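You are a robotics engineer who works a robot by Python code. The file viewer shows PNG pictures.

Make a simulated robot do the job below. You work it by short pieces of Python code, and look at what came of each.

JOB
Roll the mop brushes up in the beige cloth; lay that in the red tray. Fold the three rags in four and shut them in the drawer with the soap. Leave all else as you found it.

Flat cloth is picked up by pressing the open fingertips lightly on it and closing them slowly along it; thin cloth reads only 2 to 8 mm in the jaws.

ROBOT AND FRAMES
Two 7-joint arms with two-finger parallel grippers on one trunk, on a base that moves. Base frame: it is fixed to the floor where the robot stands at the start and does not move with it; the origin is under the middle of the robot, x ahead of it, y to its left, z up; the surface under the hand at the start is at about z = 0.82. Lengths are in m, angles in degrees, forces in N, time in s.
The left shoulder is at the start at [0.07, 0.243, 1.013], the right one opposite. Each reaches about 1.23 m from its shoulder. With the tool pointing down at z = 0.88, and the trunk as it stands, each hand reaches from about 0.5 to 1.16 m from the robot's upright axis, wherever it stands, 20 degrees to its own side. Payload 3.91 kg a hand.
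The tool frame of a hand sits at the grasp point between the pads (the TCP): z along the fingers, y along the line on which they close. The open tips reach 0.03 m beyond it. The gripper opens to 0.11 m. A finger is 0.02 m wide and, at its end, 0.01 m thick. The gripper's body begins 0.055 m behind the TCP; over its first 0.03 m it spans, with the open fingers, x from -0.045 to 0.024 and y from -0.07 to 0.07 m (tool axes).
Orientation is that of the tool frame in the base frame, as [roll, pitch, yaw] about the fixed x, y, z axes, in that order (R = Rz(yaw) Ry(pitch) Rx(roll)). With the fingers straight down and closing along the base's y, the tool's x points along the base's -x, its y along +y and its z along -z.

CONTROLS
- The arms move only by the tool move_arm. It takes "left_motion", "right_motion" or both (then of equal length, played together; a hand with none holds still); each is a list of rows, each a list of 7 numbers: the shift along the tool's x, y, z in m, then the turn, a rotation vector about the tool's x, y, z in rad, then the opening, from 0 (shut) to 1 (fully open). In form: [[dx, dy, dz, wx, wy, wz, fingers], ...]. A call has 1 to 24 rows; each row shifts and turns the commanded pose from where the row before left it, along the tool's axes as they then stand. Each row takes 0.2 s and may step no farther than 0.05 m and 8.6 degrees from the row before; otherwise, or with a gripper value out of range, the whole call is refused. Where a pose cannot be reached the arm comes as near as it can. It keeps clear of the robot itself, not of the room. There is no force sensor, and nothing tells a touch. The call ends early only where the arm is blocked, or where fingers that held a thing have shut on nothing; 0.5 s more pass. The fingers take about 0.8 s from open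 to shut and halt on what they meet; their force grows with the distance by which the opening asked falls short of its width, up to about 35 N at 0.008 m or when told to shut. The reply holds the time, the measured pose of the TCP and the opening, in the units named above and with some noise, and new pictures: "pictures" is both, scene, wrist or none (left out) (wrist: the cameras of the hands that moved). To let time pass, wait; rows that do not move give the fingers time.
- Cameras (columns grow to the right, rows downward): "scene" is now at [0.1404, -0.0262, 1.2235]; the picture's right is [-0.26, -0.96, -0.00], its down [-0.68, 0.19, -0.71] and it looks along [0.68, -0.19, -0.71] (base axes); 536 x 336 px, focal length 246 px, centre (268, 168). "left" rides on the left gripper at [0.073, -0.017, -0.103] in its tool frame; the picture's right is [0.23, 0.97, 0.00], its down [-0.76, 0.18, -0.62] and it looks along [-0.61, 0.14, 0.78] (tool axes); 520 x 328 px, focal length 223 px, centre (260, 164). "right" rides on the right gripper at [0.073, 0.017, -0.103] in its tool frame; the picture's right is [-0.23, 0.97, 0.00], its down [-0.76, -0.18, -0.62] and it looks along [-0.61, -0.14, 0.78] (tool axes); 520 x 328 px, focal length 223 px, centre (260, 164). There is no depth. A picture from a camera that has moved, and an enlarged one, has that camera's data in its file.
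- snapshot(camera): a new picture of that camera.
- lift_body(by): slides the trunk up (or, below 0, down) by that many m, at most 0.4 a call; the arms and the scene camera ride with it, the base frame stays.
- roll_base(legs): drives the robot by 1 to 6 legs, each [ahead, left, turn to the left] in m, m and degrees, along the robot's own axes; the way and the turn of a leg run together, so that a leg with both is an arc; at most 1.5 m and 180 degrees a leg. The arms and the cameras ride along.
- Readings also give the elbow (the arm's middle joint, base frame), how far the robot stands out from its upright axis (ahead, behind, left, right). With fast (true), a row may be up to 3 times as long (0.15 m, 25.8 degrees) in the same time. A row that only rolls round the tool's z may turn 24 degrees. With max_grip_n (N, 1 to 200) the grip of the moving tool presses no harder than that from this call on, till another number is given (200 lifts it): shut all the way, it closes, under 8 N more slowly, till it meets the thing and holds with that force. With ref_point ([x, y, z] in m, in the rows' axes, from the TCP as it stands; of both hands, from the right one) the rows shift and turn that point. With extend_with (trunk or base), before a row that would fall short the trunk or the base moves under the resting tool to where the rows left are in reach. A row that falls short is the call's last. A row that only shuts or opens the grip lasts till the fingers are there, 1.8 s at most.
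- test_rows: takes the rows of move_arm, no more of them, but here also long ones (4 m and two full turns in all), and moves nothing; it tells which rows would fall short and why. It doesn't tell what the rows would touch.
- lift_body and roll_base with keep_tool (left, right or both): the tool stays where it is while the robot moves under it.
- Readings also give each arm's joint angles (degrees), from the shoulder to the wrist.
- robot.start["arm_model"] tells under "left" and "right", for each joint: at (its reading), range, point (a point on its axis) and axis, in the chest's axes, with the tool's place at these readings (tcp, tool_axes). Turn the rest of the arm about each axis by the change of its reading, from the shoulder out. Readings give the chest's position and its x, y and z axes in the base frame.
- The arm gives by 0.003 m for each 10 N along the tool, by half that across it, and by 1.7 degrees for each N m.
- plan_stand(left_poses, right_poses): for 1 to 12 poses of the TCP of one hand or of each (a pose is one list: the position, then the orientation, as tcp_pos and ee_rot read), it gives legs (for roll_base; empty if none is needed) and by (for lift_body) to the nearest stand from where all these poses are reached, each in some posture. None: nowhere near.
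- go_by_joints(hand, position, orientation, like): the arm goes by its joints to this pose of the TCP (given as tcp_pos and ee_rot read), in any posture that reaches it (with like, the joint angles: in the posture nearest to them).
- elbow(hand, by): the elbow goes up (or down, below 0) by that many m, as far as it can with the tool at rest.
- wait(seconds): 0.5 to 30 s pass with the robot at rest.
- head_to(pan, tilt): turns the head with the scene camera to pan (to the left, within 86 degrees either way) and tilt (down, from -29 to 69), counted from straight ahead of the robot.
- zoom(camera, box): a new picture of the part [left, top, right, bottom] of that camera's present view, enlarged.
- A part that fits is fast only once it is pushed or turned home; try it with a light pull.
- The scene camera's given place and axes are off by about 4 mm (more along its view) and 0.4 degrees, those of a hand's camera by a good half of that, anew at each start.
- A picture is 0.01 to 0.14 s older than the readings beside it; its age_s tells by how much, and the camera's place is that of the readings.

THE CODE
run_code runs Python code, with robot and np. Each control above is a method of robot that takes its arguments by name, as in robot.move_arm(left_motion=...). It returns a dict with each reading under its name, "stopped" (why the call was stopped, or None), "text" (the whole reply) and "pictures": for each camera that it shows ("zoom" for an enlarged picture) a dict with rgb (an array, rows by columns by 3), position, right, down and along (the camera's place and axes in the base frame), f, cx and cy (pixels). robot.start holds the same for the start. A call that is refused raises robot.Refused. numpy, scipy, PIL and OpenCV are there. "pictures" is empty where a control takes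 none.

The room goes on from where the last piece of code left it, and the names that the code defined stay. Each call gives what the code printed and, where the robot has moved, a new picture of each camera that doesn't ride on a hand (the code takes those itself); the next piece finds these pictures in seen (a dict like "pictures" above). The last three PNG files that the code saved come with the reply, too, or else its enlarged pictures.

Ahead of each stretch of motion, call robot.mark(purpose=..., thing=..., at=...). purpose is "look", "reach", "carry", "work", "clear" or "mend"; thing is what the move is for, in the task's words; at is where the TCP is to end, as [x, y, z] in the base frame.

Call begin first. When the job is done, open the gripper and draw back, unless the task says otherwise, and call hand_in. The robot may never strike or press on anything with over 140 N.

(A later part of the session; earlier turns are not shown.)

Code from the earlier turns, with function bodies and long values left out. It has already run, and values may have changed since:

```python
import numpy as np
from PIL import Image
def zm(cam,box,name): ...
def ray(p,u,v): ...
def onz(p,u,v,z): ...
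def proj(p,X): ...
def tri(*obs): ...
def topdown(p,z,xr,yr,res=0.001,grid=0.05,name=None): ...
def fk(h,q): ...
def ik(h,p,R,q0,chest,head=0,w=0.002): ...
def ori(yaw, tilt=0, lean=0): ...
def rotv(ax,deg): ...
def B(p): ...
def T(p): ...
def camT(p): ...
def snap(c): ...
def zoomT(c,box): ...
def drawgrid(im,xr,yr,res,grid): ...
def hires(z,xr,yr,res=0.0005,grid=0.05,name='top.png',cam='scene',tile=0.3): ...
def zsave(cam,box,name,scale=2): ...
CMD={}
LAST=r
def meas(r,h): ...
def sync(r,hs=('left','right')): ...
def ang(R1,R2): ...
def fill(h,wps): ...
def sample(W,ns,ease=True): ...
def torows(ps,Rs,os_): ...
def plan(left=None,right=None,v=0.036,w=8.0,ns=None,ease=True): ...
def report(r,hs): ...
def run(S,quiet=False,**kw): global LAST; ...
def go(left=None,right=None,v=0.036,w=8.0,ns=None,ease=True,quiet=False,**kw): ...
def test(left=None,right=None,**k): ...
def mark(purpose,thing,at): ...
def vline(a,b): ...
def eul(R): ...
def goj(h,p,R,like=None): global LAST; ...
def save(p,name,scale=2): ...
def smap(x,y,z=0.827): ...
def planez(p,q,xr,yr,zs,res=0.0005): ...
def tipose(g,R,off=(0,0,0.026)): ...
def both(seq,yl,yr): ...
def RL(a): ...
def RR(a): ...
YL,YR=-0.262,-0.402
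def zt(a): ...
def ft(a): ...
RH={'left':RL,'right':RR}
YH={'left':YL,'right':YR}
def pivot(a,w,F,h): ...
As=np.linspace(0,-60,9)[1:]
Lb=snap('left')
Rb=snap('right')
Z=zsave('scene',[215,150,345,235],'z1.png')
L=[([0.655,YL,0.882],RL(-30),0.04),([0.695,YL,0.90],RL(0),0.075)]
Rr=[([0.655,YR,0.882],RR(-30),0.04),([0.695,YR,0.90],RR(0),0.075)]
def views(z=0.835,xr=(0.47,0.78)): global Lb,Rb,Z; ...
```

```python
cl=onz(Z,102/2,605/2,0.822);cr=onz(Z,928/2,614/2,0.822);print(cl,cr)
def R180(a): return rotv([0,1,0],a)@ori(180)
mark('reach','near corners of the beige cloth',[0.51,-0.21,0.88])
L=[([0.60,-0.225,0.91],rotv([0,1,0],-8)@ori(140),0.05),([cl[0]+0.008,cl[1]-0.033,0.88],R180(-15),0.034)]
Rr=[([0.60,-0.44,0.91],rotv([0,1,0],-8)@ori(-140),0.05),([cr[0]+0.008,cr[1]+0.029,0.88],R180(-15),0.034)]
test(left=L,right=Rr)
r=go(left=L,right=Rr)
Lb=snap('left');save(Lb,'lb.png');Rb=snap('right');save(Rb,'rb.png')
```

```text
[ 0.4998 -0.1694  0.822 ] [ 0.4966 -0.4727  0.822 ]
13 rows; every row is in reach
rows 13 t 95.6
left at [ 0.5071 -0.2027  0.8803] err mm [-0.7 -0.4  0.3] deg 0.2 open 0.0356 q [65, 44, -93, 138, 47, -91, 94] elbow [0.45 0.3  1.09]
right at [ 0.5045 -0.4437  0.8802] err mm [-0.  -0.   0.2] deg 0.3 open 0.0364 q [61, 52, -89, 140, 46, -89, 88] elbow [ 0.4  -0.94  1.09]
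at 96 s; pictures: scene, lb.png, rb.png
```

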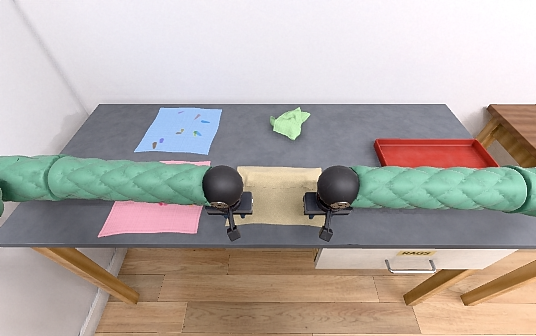

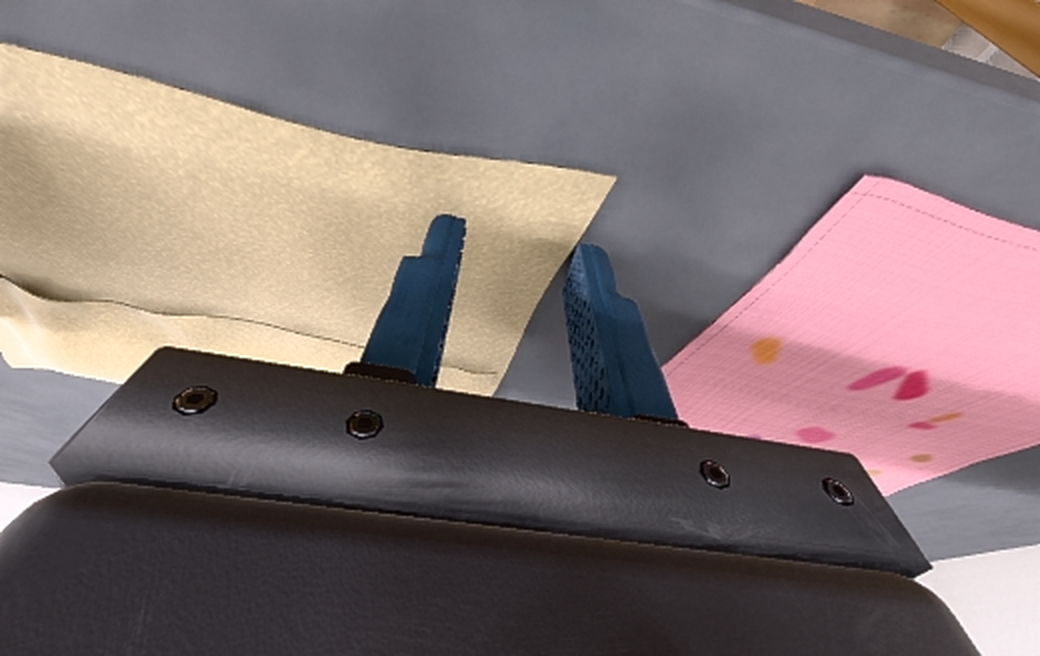

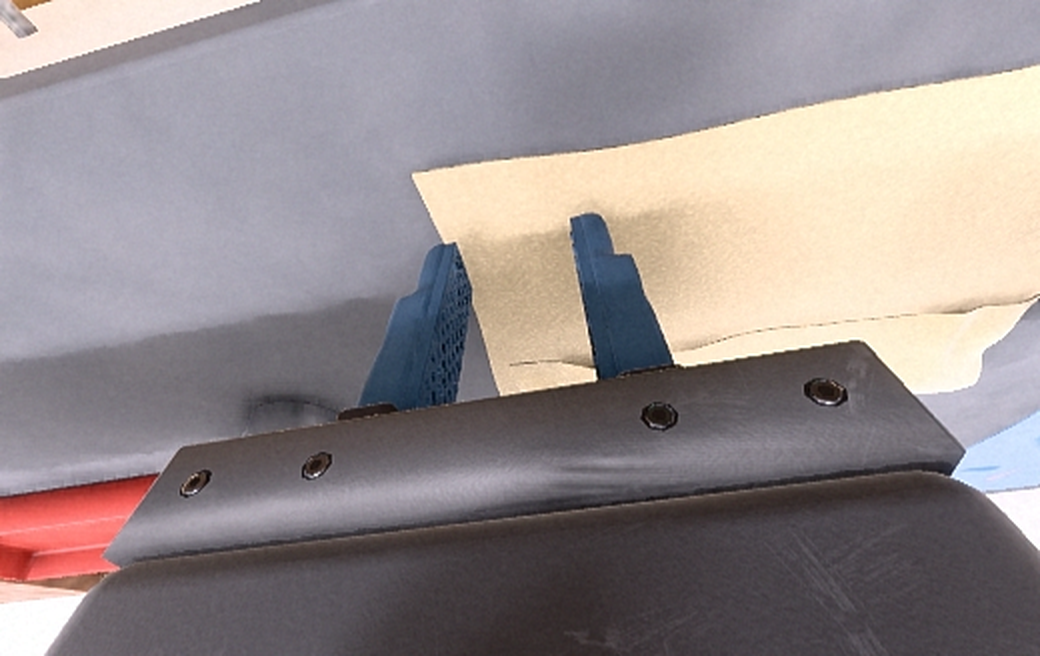

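```python
cl=onz(Lb,616/2,176/2,0.822);cr=onz(Rb,413/2,173/2,0.822);el=onz(Lb,470/2,155/2,0.822);er=onz(Rb,560/2,153/2,0.822);print(cl,el,cr,er)
def soft(**k):
    try: return go(**k)
    except RuntimeError: return LAST
PL=np.array([max(cl[0],el[0])+0.005,cl[1]-0.030,0.8498]);PR=np.array([max(cr[0],er[0])+0.005,cr[1]+0.030,0.8503])
mark('reach','near corners of the beige cloth',PL)
r=go(left=[(PL+[0,0,0.007],),(PL,)],right=[(PR+[0,0,0.007],),(PR,)],v=[0.012,0.004])
mark('work','near corners of the beige cloth',PL+[0,-0.013,0])
r=soft(left=[(PL+[0,-0.013,-0.0003],None,0.004),(None,None,0.0)],right=[(PR+[0,0.013,-0.0003],None,0.004),(None,None,0.0)],ns=[7,1],ease=False,max_grip_n=22)
Lb=snap('left');save(Lb,'lb.png');Rb=snap('right');save(Rb,'rb.png')
```

```text
[ 0.4952 -0.1744  0.822 ] [ 0.5004 -0.2256  0.822 ] [ 0.4908 -0.4748  0.822 ] [ 0.4965 -0.4239  0.822 ]
rows 4 t 97.0
left at [ 0.5048 -0.2043  0.8524] err mm [-0.7  0.1  2.6] deg 0.1 open 0.0328 q [62, 44, -94, 136, 44, -89, 94] elbow [0.45 0.3  1.07]
right at [ 0.5009 -0.4443  0.8528] err mm [-0.6  0.4  2.5] deg 0.3 open 0.0335 q [59, 52, -92, 139, 43, -87, 88] elbow [ 0.39 -0.94  1.08]
rows 8 t 99.2
left at [ 0.5053 -0.2173  0.8524] err mm [-0.2  0.1  2.9] deg 0.3 open 0.0024 q [62, 42, -94, 136, 44, -90, 94] elbow [0.46 0.28 1.07]
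right at [ 0.5009 -0.4311  0.8528] err mm [-0.6  0.7  2.8] deg 0.4 open 0.0022 q [59, 50, -91, 138, 43, -88, 89] elbow [ 0.4  -0.93  1.07]
at 99 s; pictures: scene, lb.png, rb.png
```

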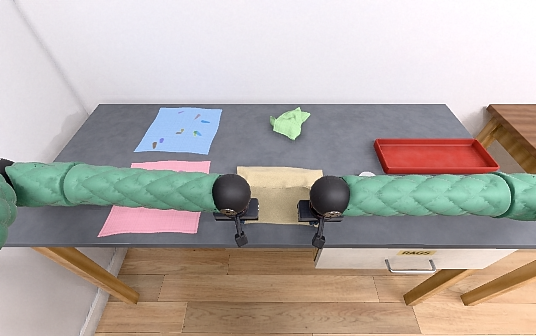

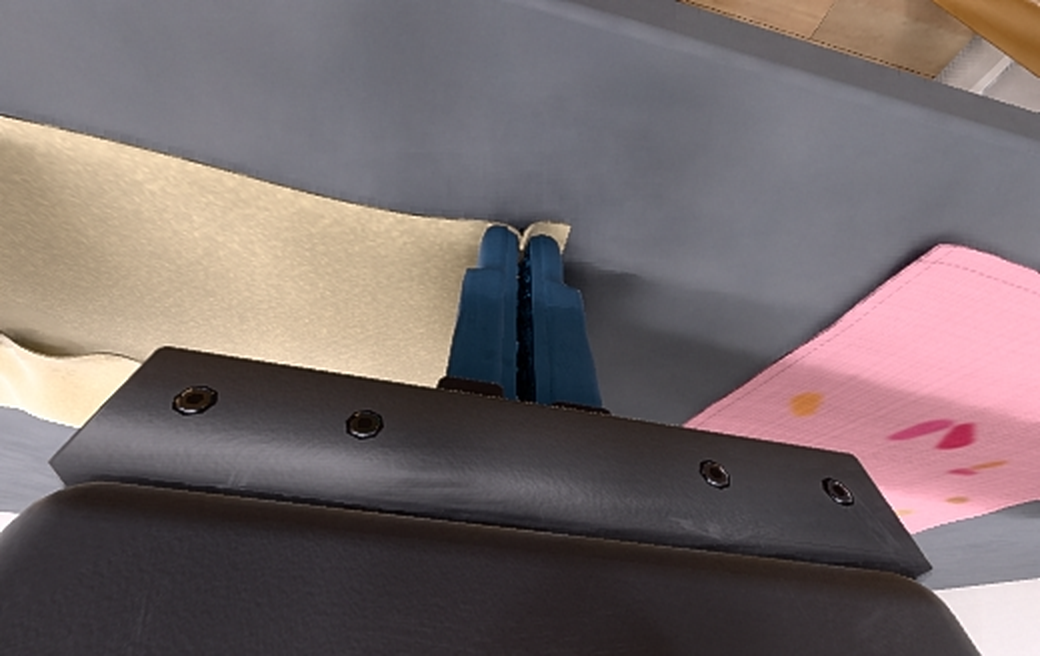

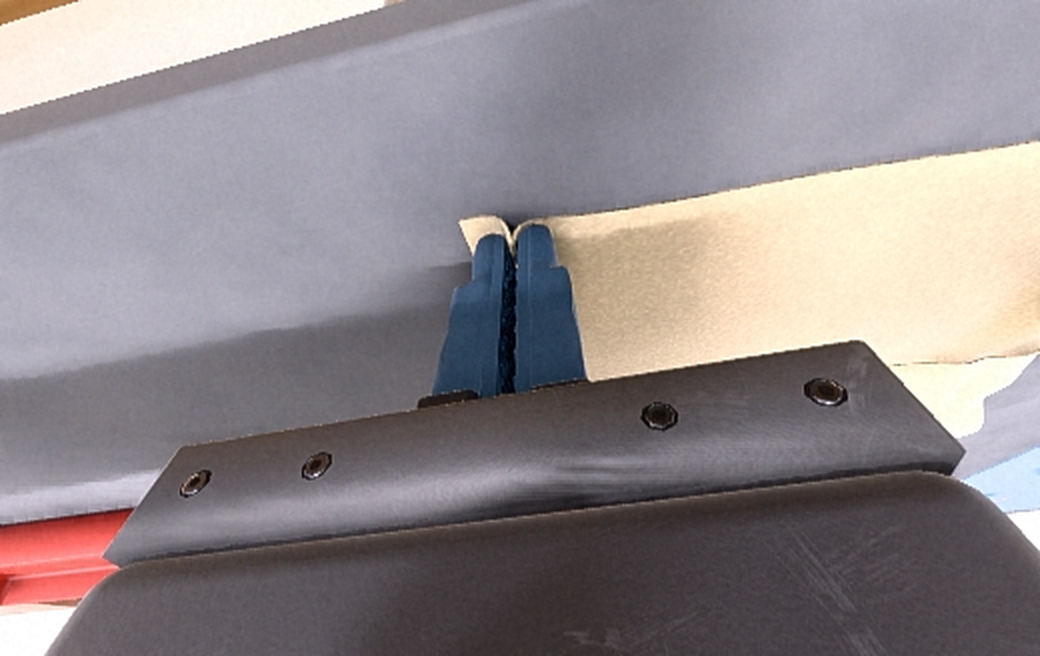

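```python
def both180(seq,yl,yr):
    L=[];Rr=[]
    for x,z,a in seq:
        R=R180(a);L.append((tipose([x,yl,z],R),R));Rr.append((tipose([x,yr,z],R),R))
    return L,Rr
L,Rr=both180([(0.53,0.865,-10),(0.59,0.928,5),(0.67,0.96,22),(0.745,0.935,40),(0.785,0.878,50)],-0.220,-0.440)
mark('work','wind the beige cloth over the brushes',L[-1][0])
test(left=L,right=Rr,v=0.022)
r=go(left=L,right=Rr,v=0.022)
views()
```

```text
21 rows; every row is in reach
rows 21 t 103.9
left at [ 0.8048 -0.2211  0.8962] err mm [-0.1 -1.1  1.5] deg 0.2 open 0.0025 q [80, 21, -99, 68, 122, -108, 49] elbow [0.59 0.11 1.17]
right at [ 0.8047 -0.4388  0.8956] err mm [-0.2  1.2  0.9] deg 0.5 open 0.0025 q [82, 27, -104, 70, 123, -108, 44] elbow [ 0.58 -0.75  1.19]
at 105 s; pictures: scene, lr.png, t1.png, z1.png
```

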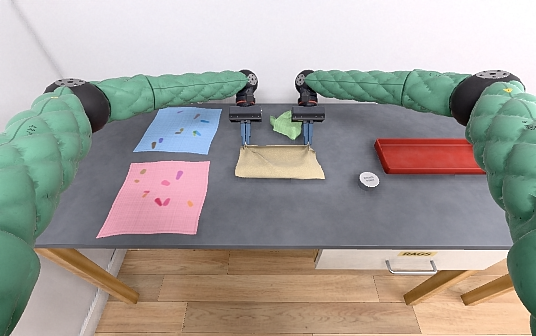

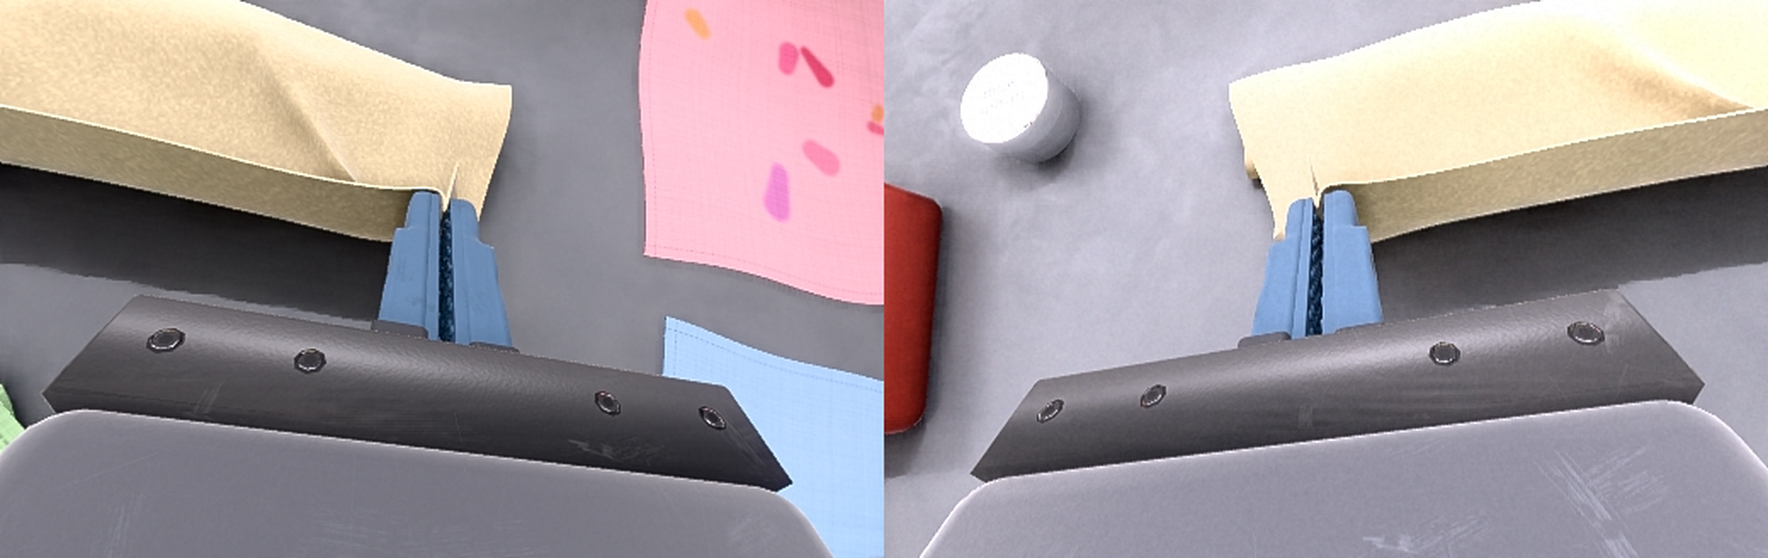

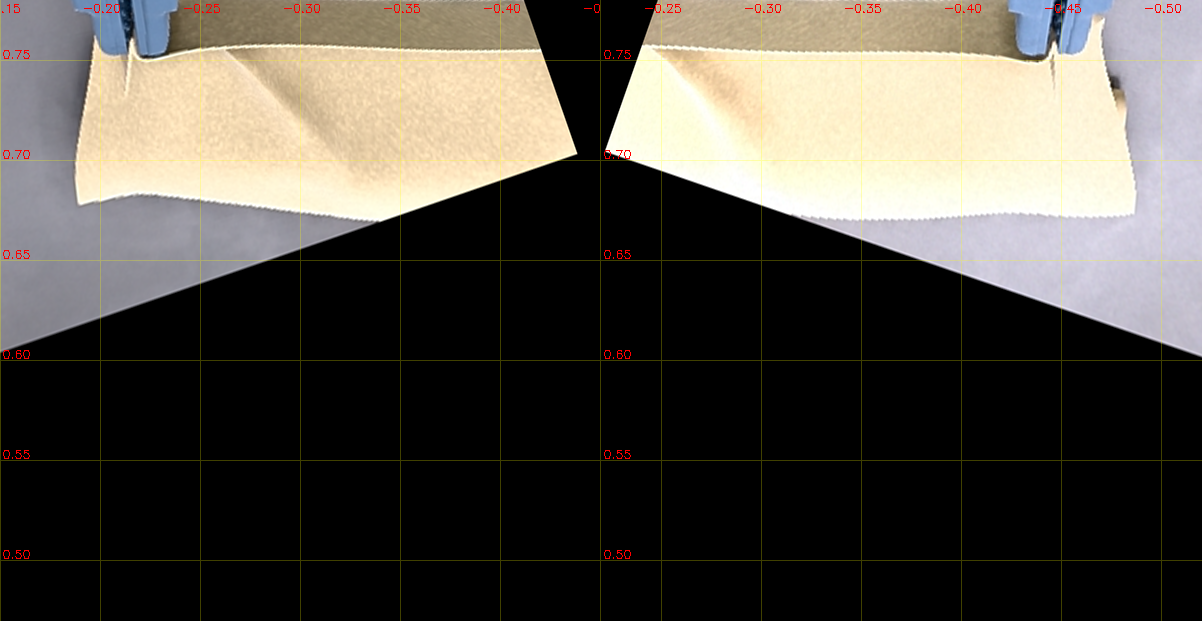

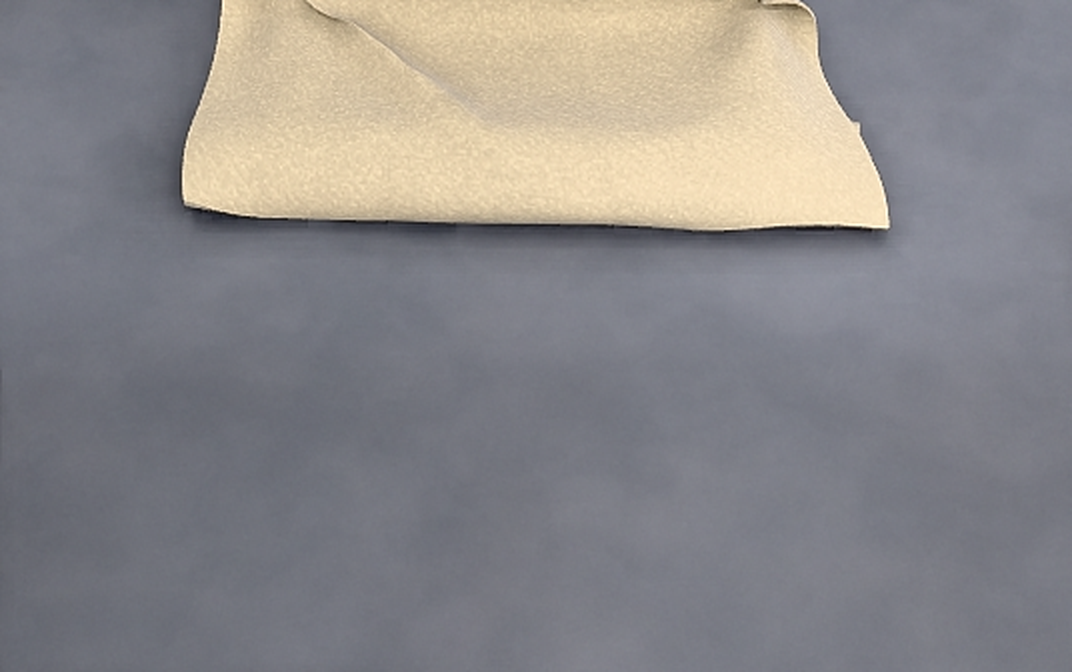

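```python
L,Rr=both180([(0.796,0.856,50),(0.796,0.838,50)],-0.220,-0.440)
mark('work','wind the beige cloth over the brushes',L[-1][0])
r=go(left=L,right=Rr,v=0.012)
mark('clear','end of the beige cloth',[0.83,-0.21,0.89])
L,Rr=both180([(0.798,0.838,50)],-0.211,-0.449)
r=go(left=[L[0]+(0.028,)],right=[Rr[0]+(0.028,)],ns=[3],quiet=True)
L,Rr=both180([(0.817,0.853,48),(0.815,0.885,35)],-0.211,-0.449)
L+=[([0.76,-0.245,0.925],rotv([0,1,0],15)@ori(125),0.06),([0.715,YL,0.91],RL(8),0.075)]
Rr+=[([0.76,-0.42,0.925],rotv([0,1,0],15)@ori(-125),0.06),([0.715,YR,0.91],RR(8),0.075)]
mark('reach','rolled brushes',[0.715,YL,0.91])
r=go(left=L,right=Rr,v=[0.015,0.02,0.03,0.03])
def views(z=0.835,xr=(0.6,0.88),box=[215,125,345,205]):
    global Lb,Rb,Z
    Lb=snap('left');Rb=snap('right')
    Image.fromarray(np.hstack([Lb['rgb'],Rb['rgb']])).resize((1768,558),Image.LANCZOS).save('lr.png')
    a=topdown(Lb,z,xr,(-0.45,-0.15),0.0005,0.05);b=topdown(Rb,z,xr,(-0.52,-0.22),0.0005,0.05)
    Image.fromarray(np.hstack([a,b])).save('t1.png')
    Z=zsave('scene',box,'z1.png')
views()
```

```text
rows 5 t 106.1
left at [ 0.8159 -0.2212  0.8577] err mm [ 0.  -1.2  3. ] deg 0.4 open 0.0025 q [77, 19, -99, 63, 120, -108, 45] elbow [0.59 0.09 1.14]
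right at [ 0.8159 -0.439   0.8559] err mm [0.  1.  1.2] deg 0.4 open 0.0025 q [79, 24, -104, 65, 121, -107, 41] elbow [ 0.58 -0.73  1.16]
rows 17 t 111.0
left at [ 0.7141 -0.2622  0.9102] err mm [-0.9 -0.2  0.2] deg 0.2 open 0.0748 q [83, 31, -98, 104, 88, -82, -17] elbow [0.56 0.2  1.2 ]
right at [ 0.7143 -0.4013  0.9109] err mm [-0.7  0.7  0.9] deg 0.2 open 0.075 q [85, 38, -101, 107, 89, -80, -22] elbow [ 0.53 -0.84  1.22]
at 111 s; pictures: scene, lr.png, t1.png, z1.png
```

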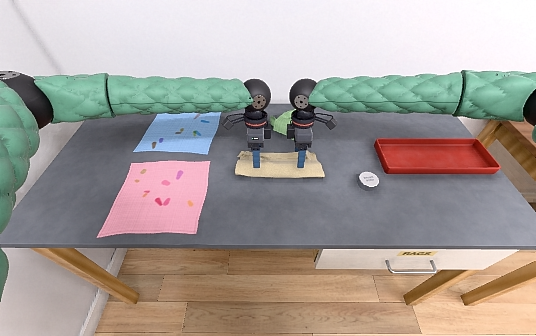

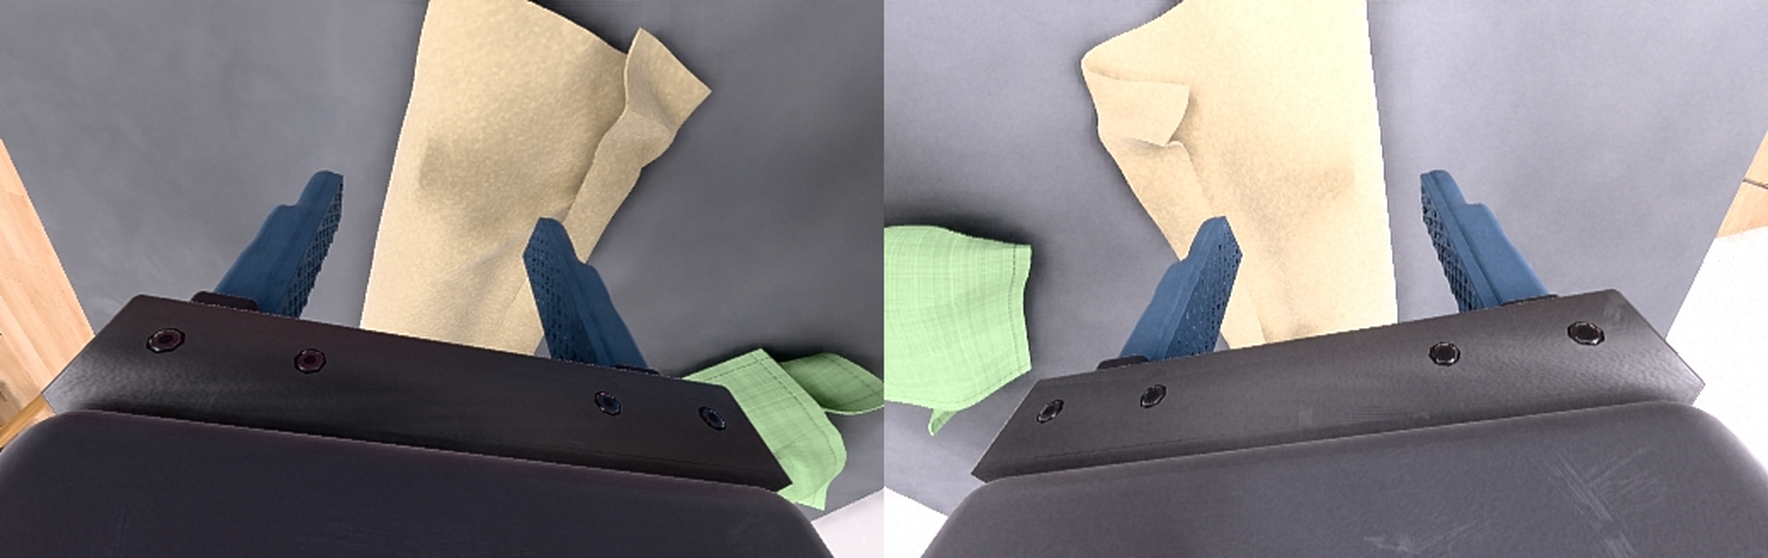

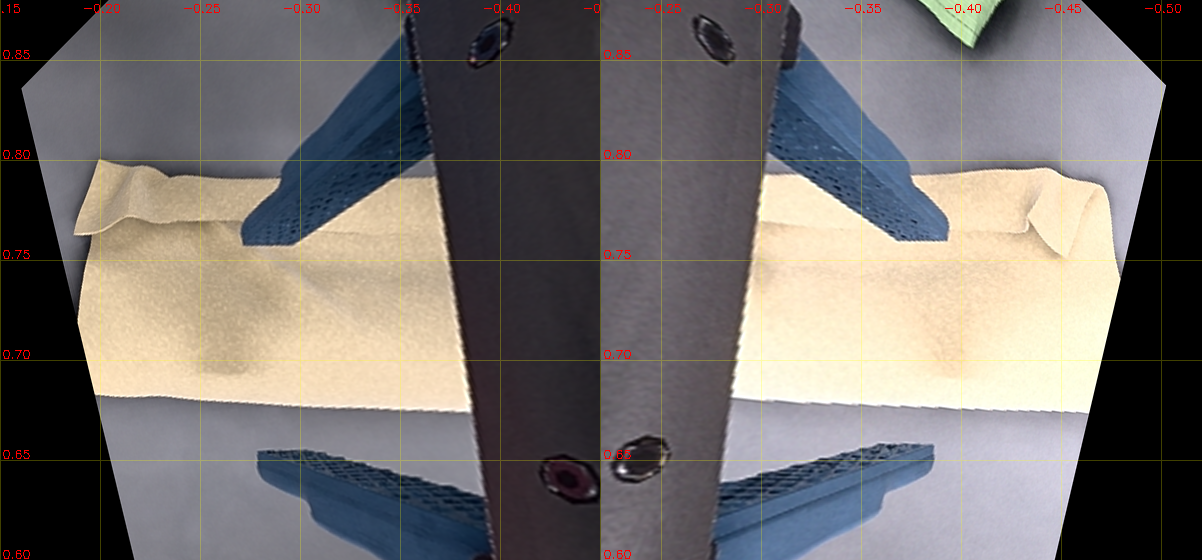

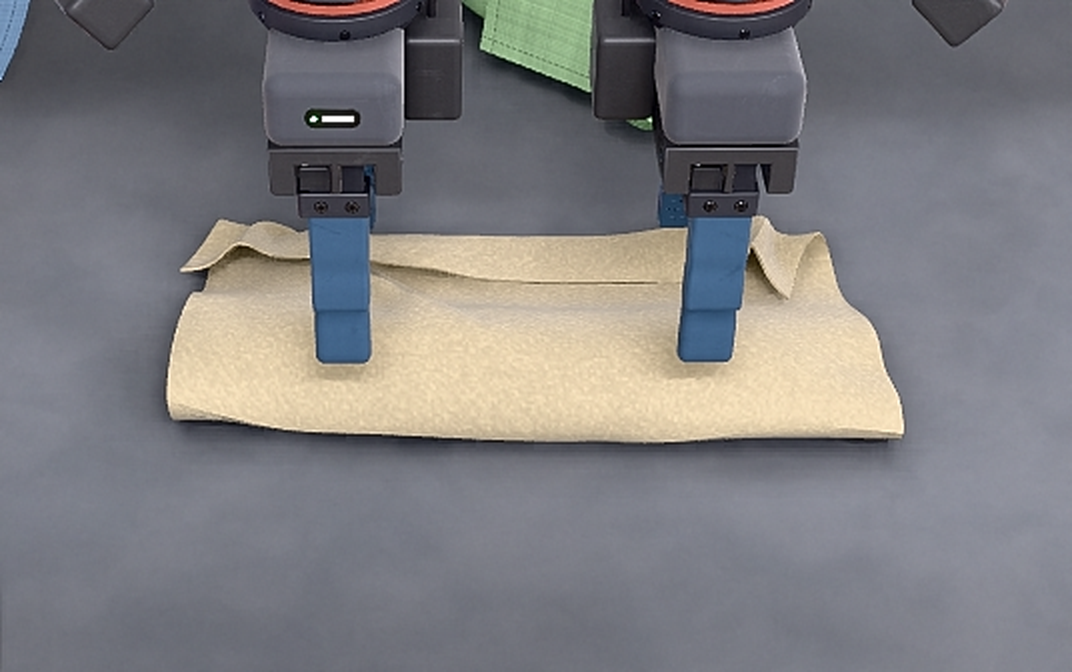

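```python
EL=np.array([0.708,-0.2035,0.8528]);ER=np.array([0.703,-0.464,0.8528])
mark('reach','ends of the rolled beige cloth',EL)
r=go(left=[(EL+[0,0,0.04],RL(0),0.076)],right=[(ER+[0,0,0.04],RR(0),0.074)],v=0.025)
views(xr=(0.62,0.84))
```

```text
rows 3 t 112.7
left at [ 0.7066 -0.204   0.8936] err mm [-1.4 -0.5  0.8] deg 0.4 open 0.0748 q [83, 38, -101, 110, 79, -78, -16] elbow [0.52 0.25 1.2 ]
right at [ 0.7024 -0.464   0.8931] err mm [-0.6 -0.   0.3] deg 0.0 open 0.075 q [84, 46, -103, 113, 79, -76, -21] elbow [ 0.48 -0.9   1.22]
at 113 s; pictures: scene, lr.png, t1.png, z1.png
```

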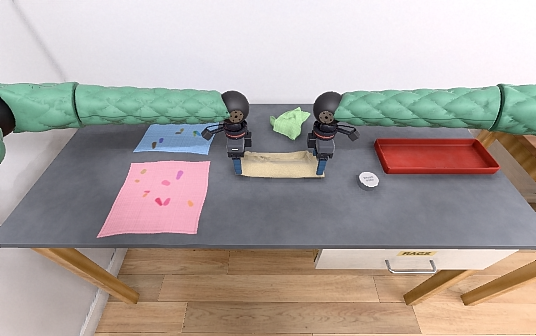

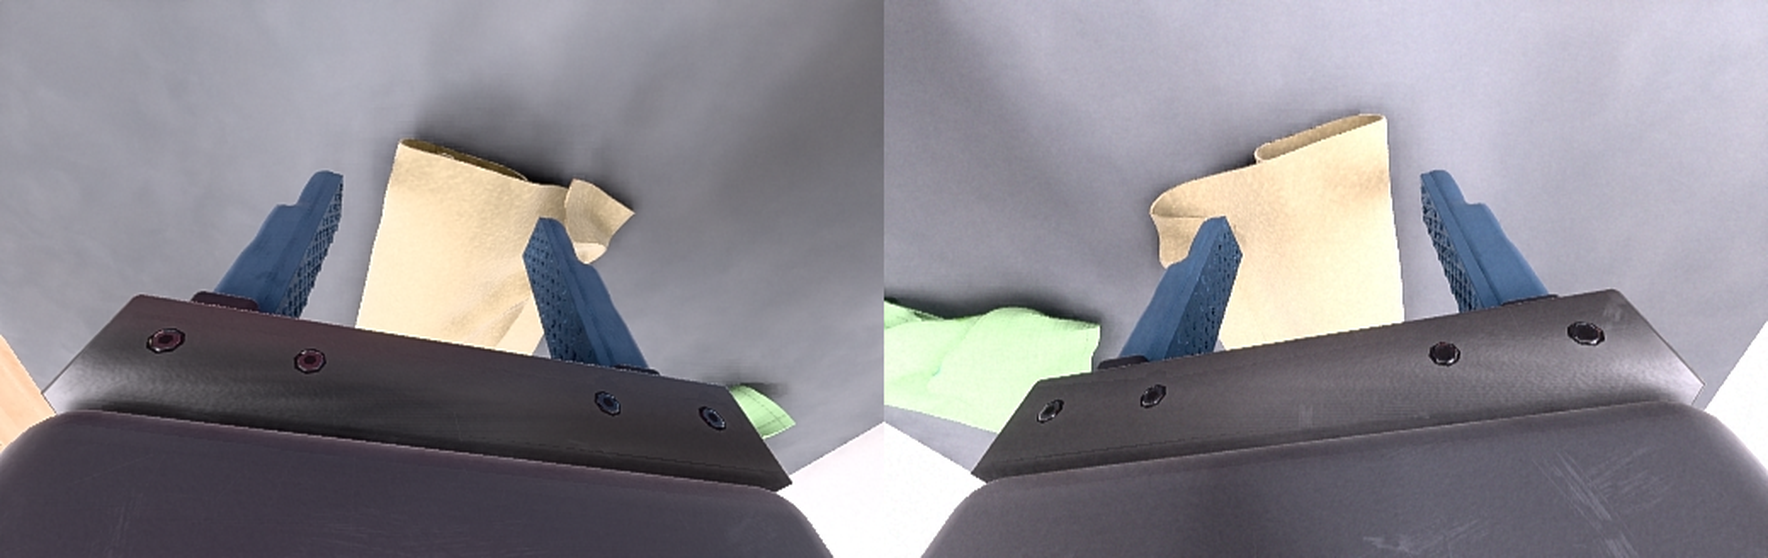

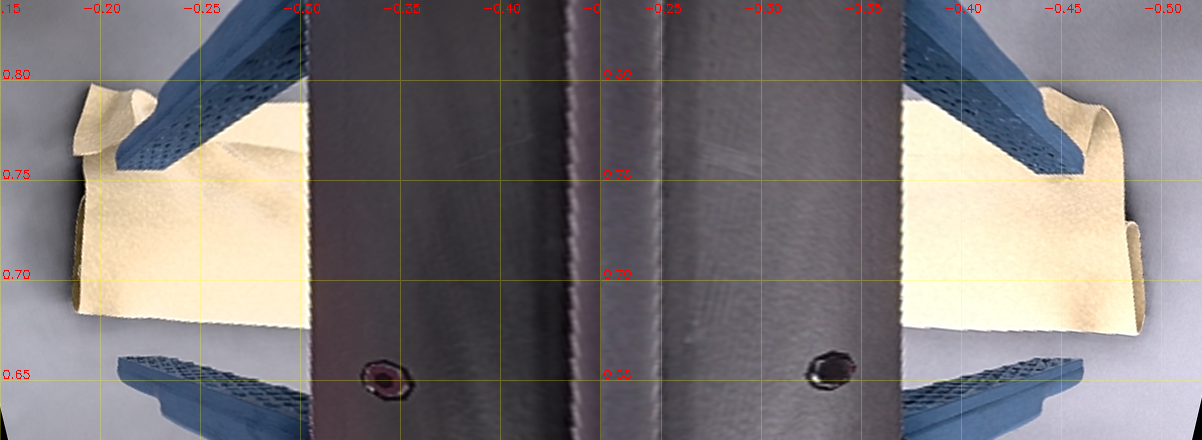

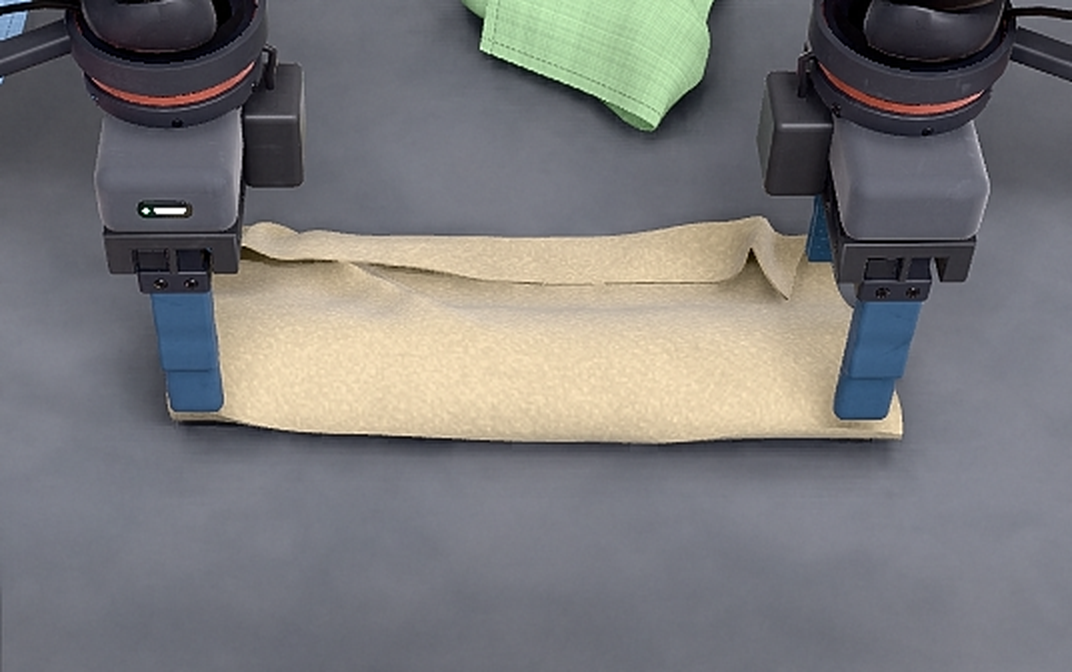

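```python
EL=np.array([0.713,-0.2035,0.8528]);ER=np.array([0.702,-0.466,0.8530])
mark('reach','ends of the rolled beige cloth',EL)
r=go(left=[(EL+[0,0,0.01],),(EL,)],right=[(ER+[0,0,0.01],),(ER,)],v=[0.016,0.006])
r=soft(left=[(None,None,0.012),(None,None,0.0)],right=[(None,None,0.012),(None,None,0.0)],ns=[9,1],max_grip_n=22)
views(xr=(0.62,0.84))
```

```text
rows 4 t 114.4
left at [ 0.7123 -0.2028  0.8532] err mm [-0.7  0.7  0.4] deg 0.4 open 0.0748 q [80, 37, -102, 108, 76, -76, -17] elbow [0.52 0.25 1.18]
right at [ 0.7018 -0.4663  0.8537] err mm [-0.2 -0.3  0.7] deg 0.0 open 0.075 q [82, 45, -105, 111, 77, -73, -21] elbow [ 0.48 -0.9   1.2 ]
rows 10 t 124.4
left at [ 0.7123 -0.203   0.8535] err mm [-0.7  0.5  0.7] deg 0.2 open 0.0118 q [80, 37, -102, 108, 76, -76, -17] elbow [0.52 0.25 1.18]
right at [ 0.7017 -0.4657  0.8547] err mm [-0.3  0.3  1.7] deg 0.2 open 0.013 q [82, 45, -104, 111, 77, -73, -21] elbow [ 0.48 -0.9   1.2 ]
at 125 s; pictures: scene, lr.png, t1.png, z1.png
```

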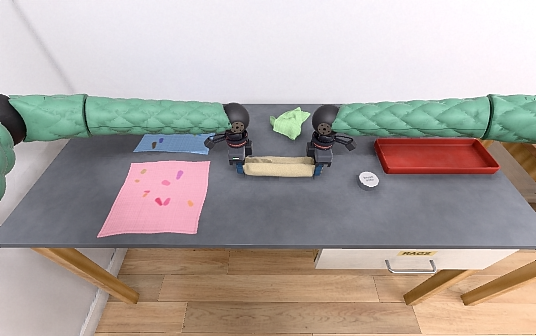

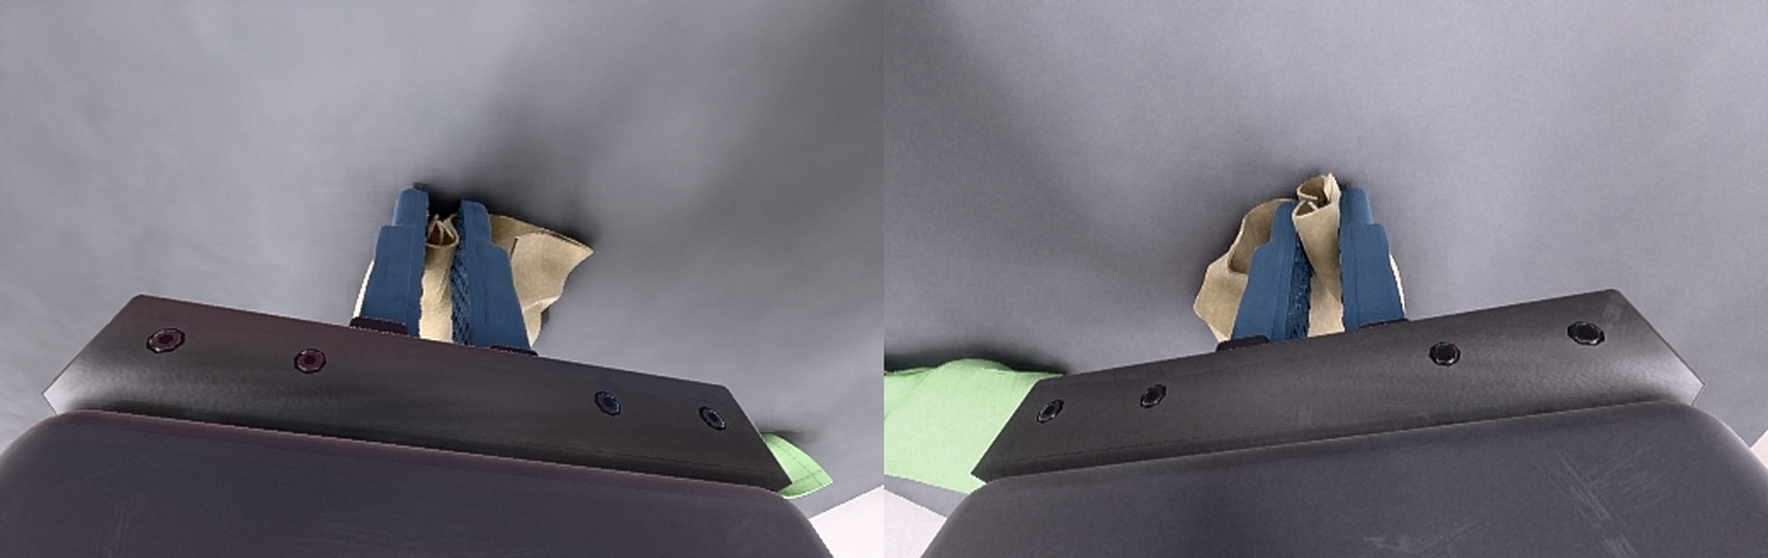

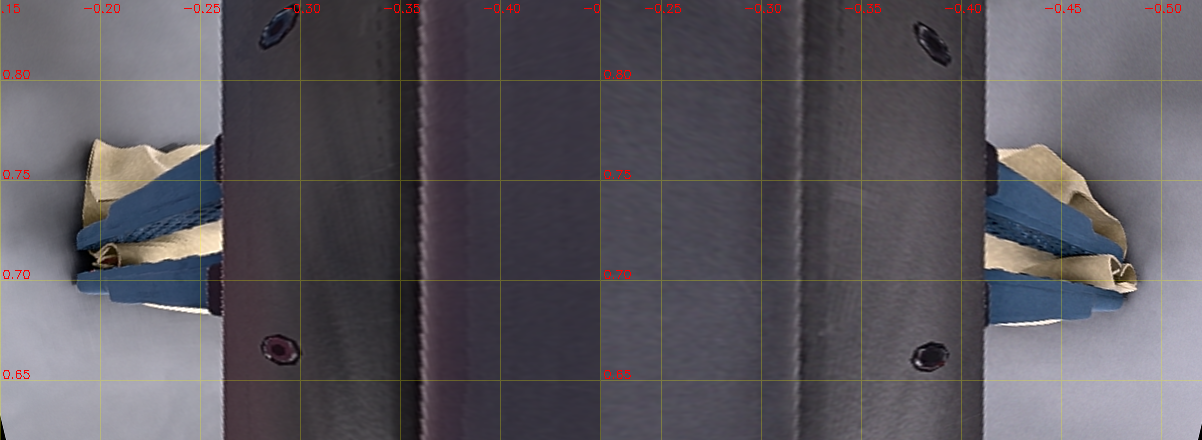

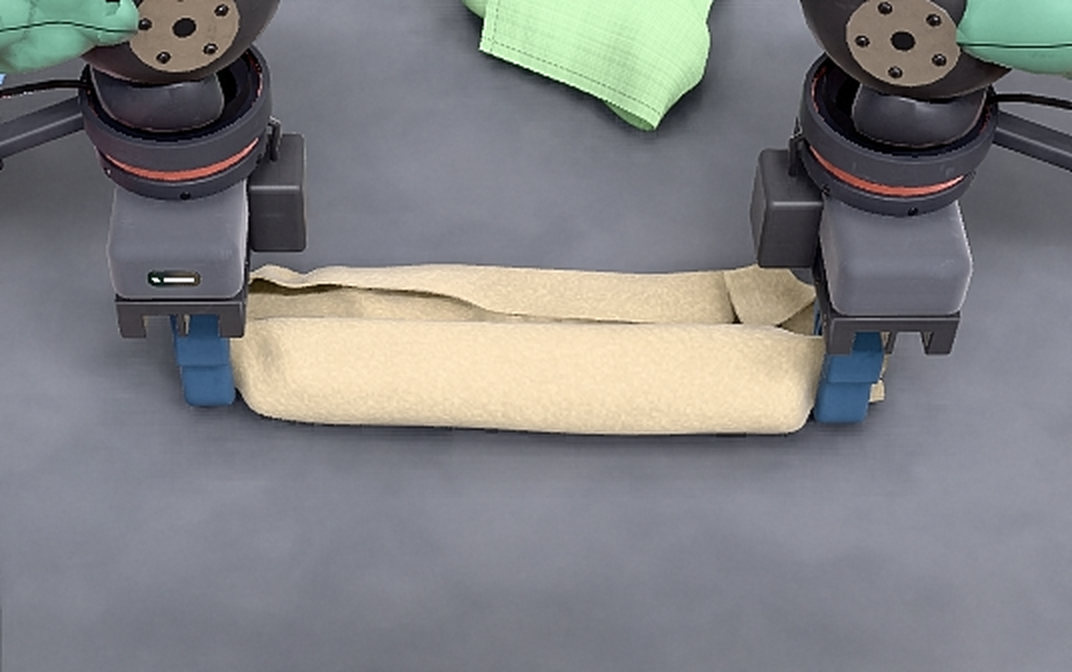

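```python
mark('carry','rolled brushes to the red tray',EL+[0,0,0.085])
r=go(left=[(EL+[-0.002,0,0.02],),([0.707,EL[1],0.935],)],right=[(ER+[0.002,0,0.02],),([0.707,ER[1],0.935],)],v=[0.008,0.018])
views(xr=(0.62,0.84),box=[215,105,345,185])
ZT=zsave('scene',[365,110,515,200],'t1.png')
```

```text
rows 7 t 126.5
left at [ 0.707  -0.2033  0.9351] err mm [0.  0.2 0.1] deg 0.2 open 0.0116 q [85, 39, -99, 112, 81, -80, -16] elbow [0.52 0.26 1.22]
right at [ 0.7066 -0.4661  0.9353] err mm [-0.4 -0.1  0.3] deg 0.2 open 0.0111 q [87, 47, -102, 114, 82, -78, -22] elbow [ 0.48 -0.9   1.24]
at 127 s; pictures: scene, lr.png, z1.png, t1.png
```

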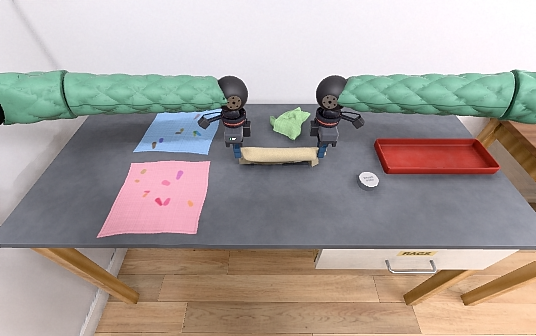

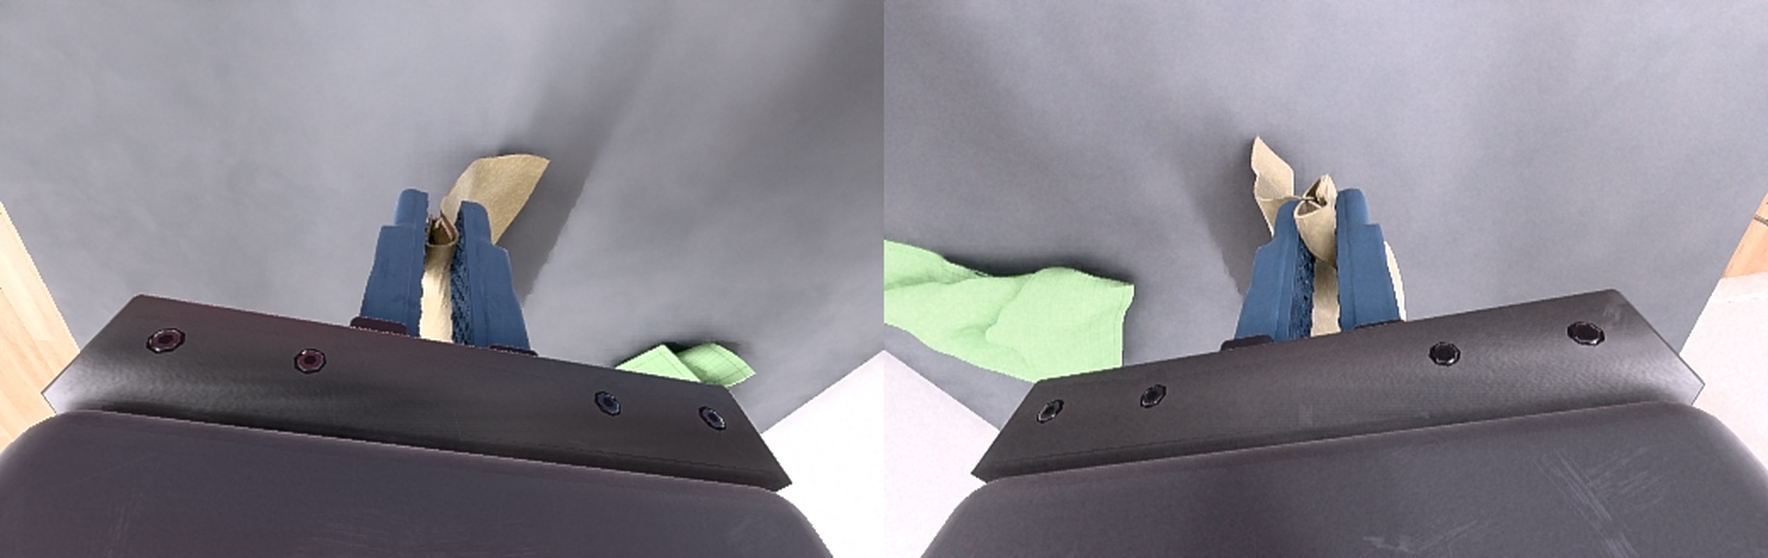

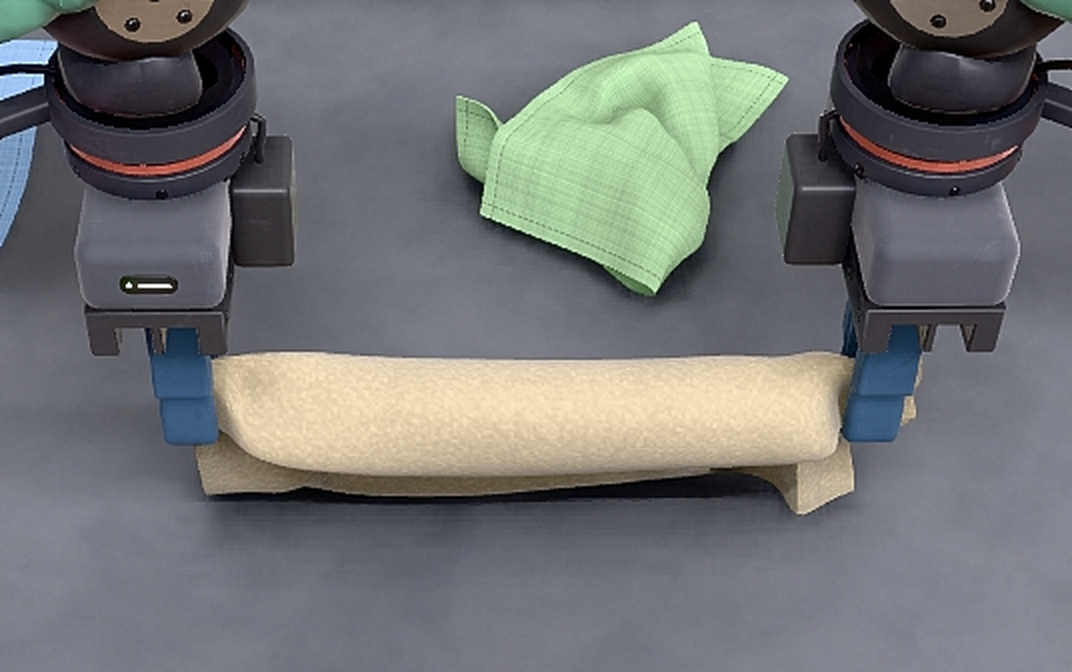

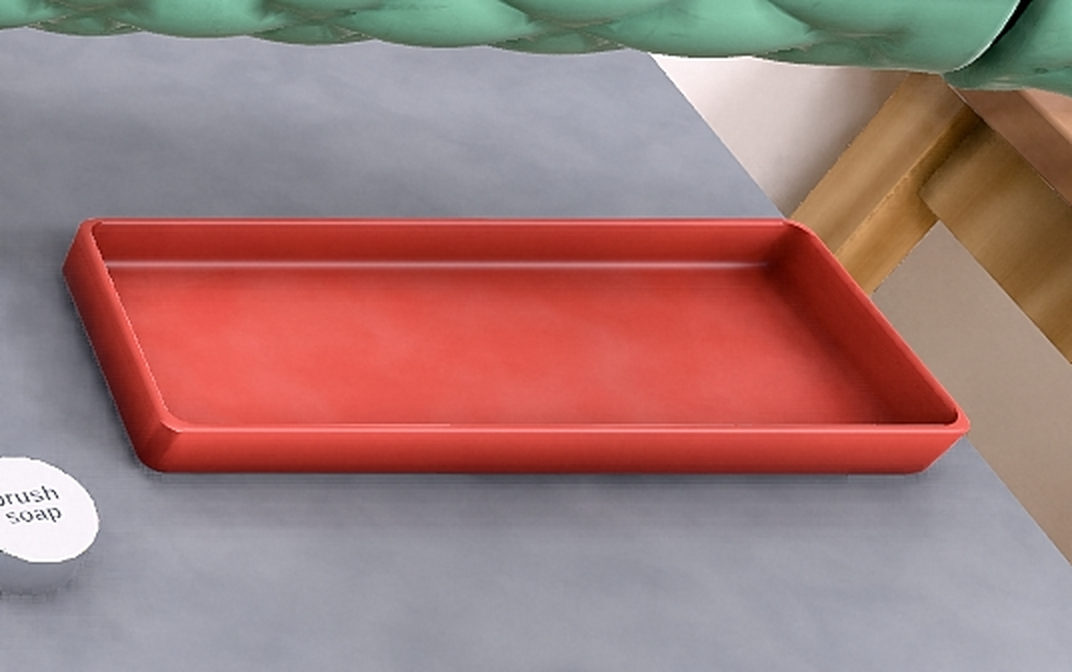

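```python
print('bottom',onz(ZT,145/2,471/2,0.82),onz(ZT,922/2,473/2,0.82),onz(ZT,63/2,268/2,0.82))
for z in (0.85,0.855,0.86):
    print(z,[onz(ZT,u/2,v/2,z)[:2] for u,v in [(165,432),(972,432),(83,219),(797,219)]])
print('floor far',onz(ZT,400/2,268/2,0.826))
dy=-0.885-(-0.3347)
L=[([0.72,EL[1]+dy*0.5,0.97],RL(-10)),([0.745,EL[1]+dy,0.955],RL(-30)),([0.78,EL[1]+dy,0.87],RL(-30))]
Rr=[([0.72,ER[1]+dy*0.5,0.97],RR(-10)),([0.745,ER[1]+dy,0.955],RR(-30)),([0.78,ER[1]+dy,0.87],RR(-30))]
test(left=L,right=Rr)
chest=T(LAST['chest position'])
print(ik('left',L[-1][0],L[-1][1],LAST['left_joint angles'],chest));print(ik('right',Rr[-1][0],Rr[-1][1],LAST['right_joint angles'],chest))
```

```text
bottom [ 0.702  -0.6992  0.82  ] [ 0.7012 -1.0739  0.82  ] [ 0.8442 -0.6998  0.82  ]
0.85 [array([ 0.7008, -0.6975]), array([ 0.7012, -1.0767]), array([ 0.8499, -0.7022]), array([ 0.8503, -1.0777])]
0.855 [array([ 0.6964, -0.6943]), array([ 0.6968, -1.0704]), array([ 0.8443, -0.6989]), array([ 0.8447, -1.0714])]
0.86 [array([ 0.692 , -0.6911]), array([ 0.6924, -1.0642]), array([ 0.8387, -0.6957]), array([ 0.8391, -1.0651])]
floor far [ 0.838  -0.8752  0.826 ]
19 rows; every row is in reach
(array([  79.2323,  -22.3051, -106.645 ,   55.7901,   57.8344,  -71.3629,
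         -0.9625]), np.float64(3.2495224791554122e-06), array([ 0.5619, -0.2877,  1.1694]))
(array([  79.8498,   78.0399, -104.1885,   87.2742,   81.2516,  -36.8787,
        -75.251 ]), np.float64(5.031095279562441e-06), array([ 0.2283, -1.0559,  1.2357]))
at 127 s; pictures: scene
```

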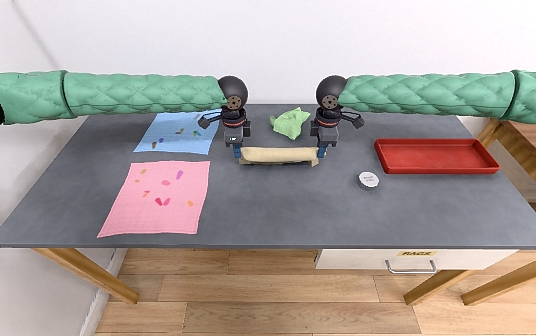

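```python
def base(legs,**k):
    global LAST
    r=robot.roll_base(legs=legs,**k);LAST=r
    print(r['stopped'],r['robot x, y, heading'],T([r['robot x, y, heading'][0],r['robot x, y, heading'][1],0]),r['stands out'])
    sync(r);return r
mark('carry','rolled brushes to the red tray',[0.735,-0.76,0.95])
r=go(left=[([0.712,EL[1]-0.02,0.965],RL(-6))],right=[([0.712,ER[1]-0.02,0.965],RR(-6))],v=0.015,quiet=True)
r=base([[0,-0.26,0]])
HW=(EL[1]-ER[1])/2;YC=-0.891
print(CMD['left'][0],CMD['right'][0])
r=go(left=[([0.742,YC+HW,0.955],RL(-30))],right=[([0.742,YC-HW,0.955],RR(-30))],v=0.025)
Lb=snap('left');Rb=snap('right')
Image.fromarray(np.hstack([Lb['rgb'],Rb['rgb']])).resize((1768,558),Image.LANCZOS).save('lr.png')
Z=zsave('scene',[290,110,440,200],'z1.png')
```

```text
None [0.0485, -0.5523, 3.7] [ 0.0137 -0.5543  0.    ] [0.75, 0.27, 0.62, 0.72]
[ 0.7123 -0.4823  0.9657] [ 0.7121 -0.7453  0.9652]
rows 12 t 149.5
left at [ 0.7422 -0.7598  0.9547] err mm [ 0.2 -0.  -0.3] deg 0.3 open 0.0116 q [86, 9, -101, 100, 53, -82, 7] elbow [ 0.62 -0.26  1.22]
right at [ 0.7422 -1.0221  0.9561] err mm [0.2 0.1 1.1] deg 0.2 open 0.0106 q [87, 76, -102, 116, 58, -56, -39] elbow [ 0.25 -1.31  1.25]
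at 151 s; pictures: scene, lr.png, z1.png
```

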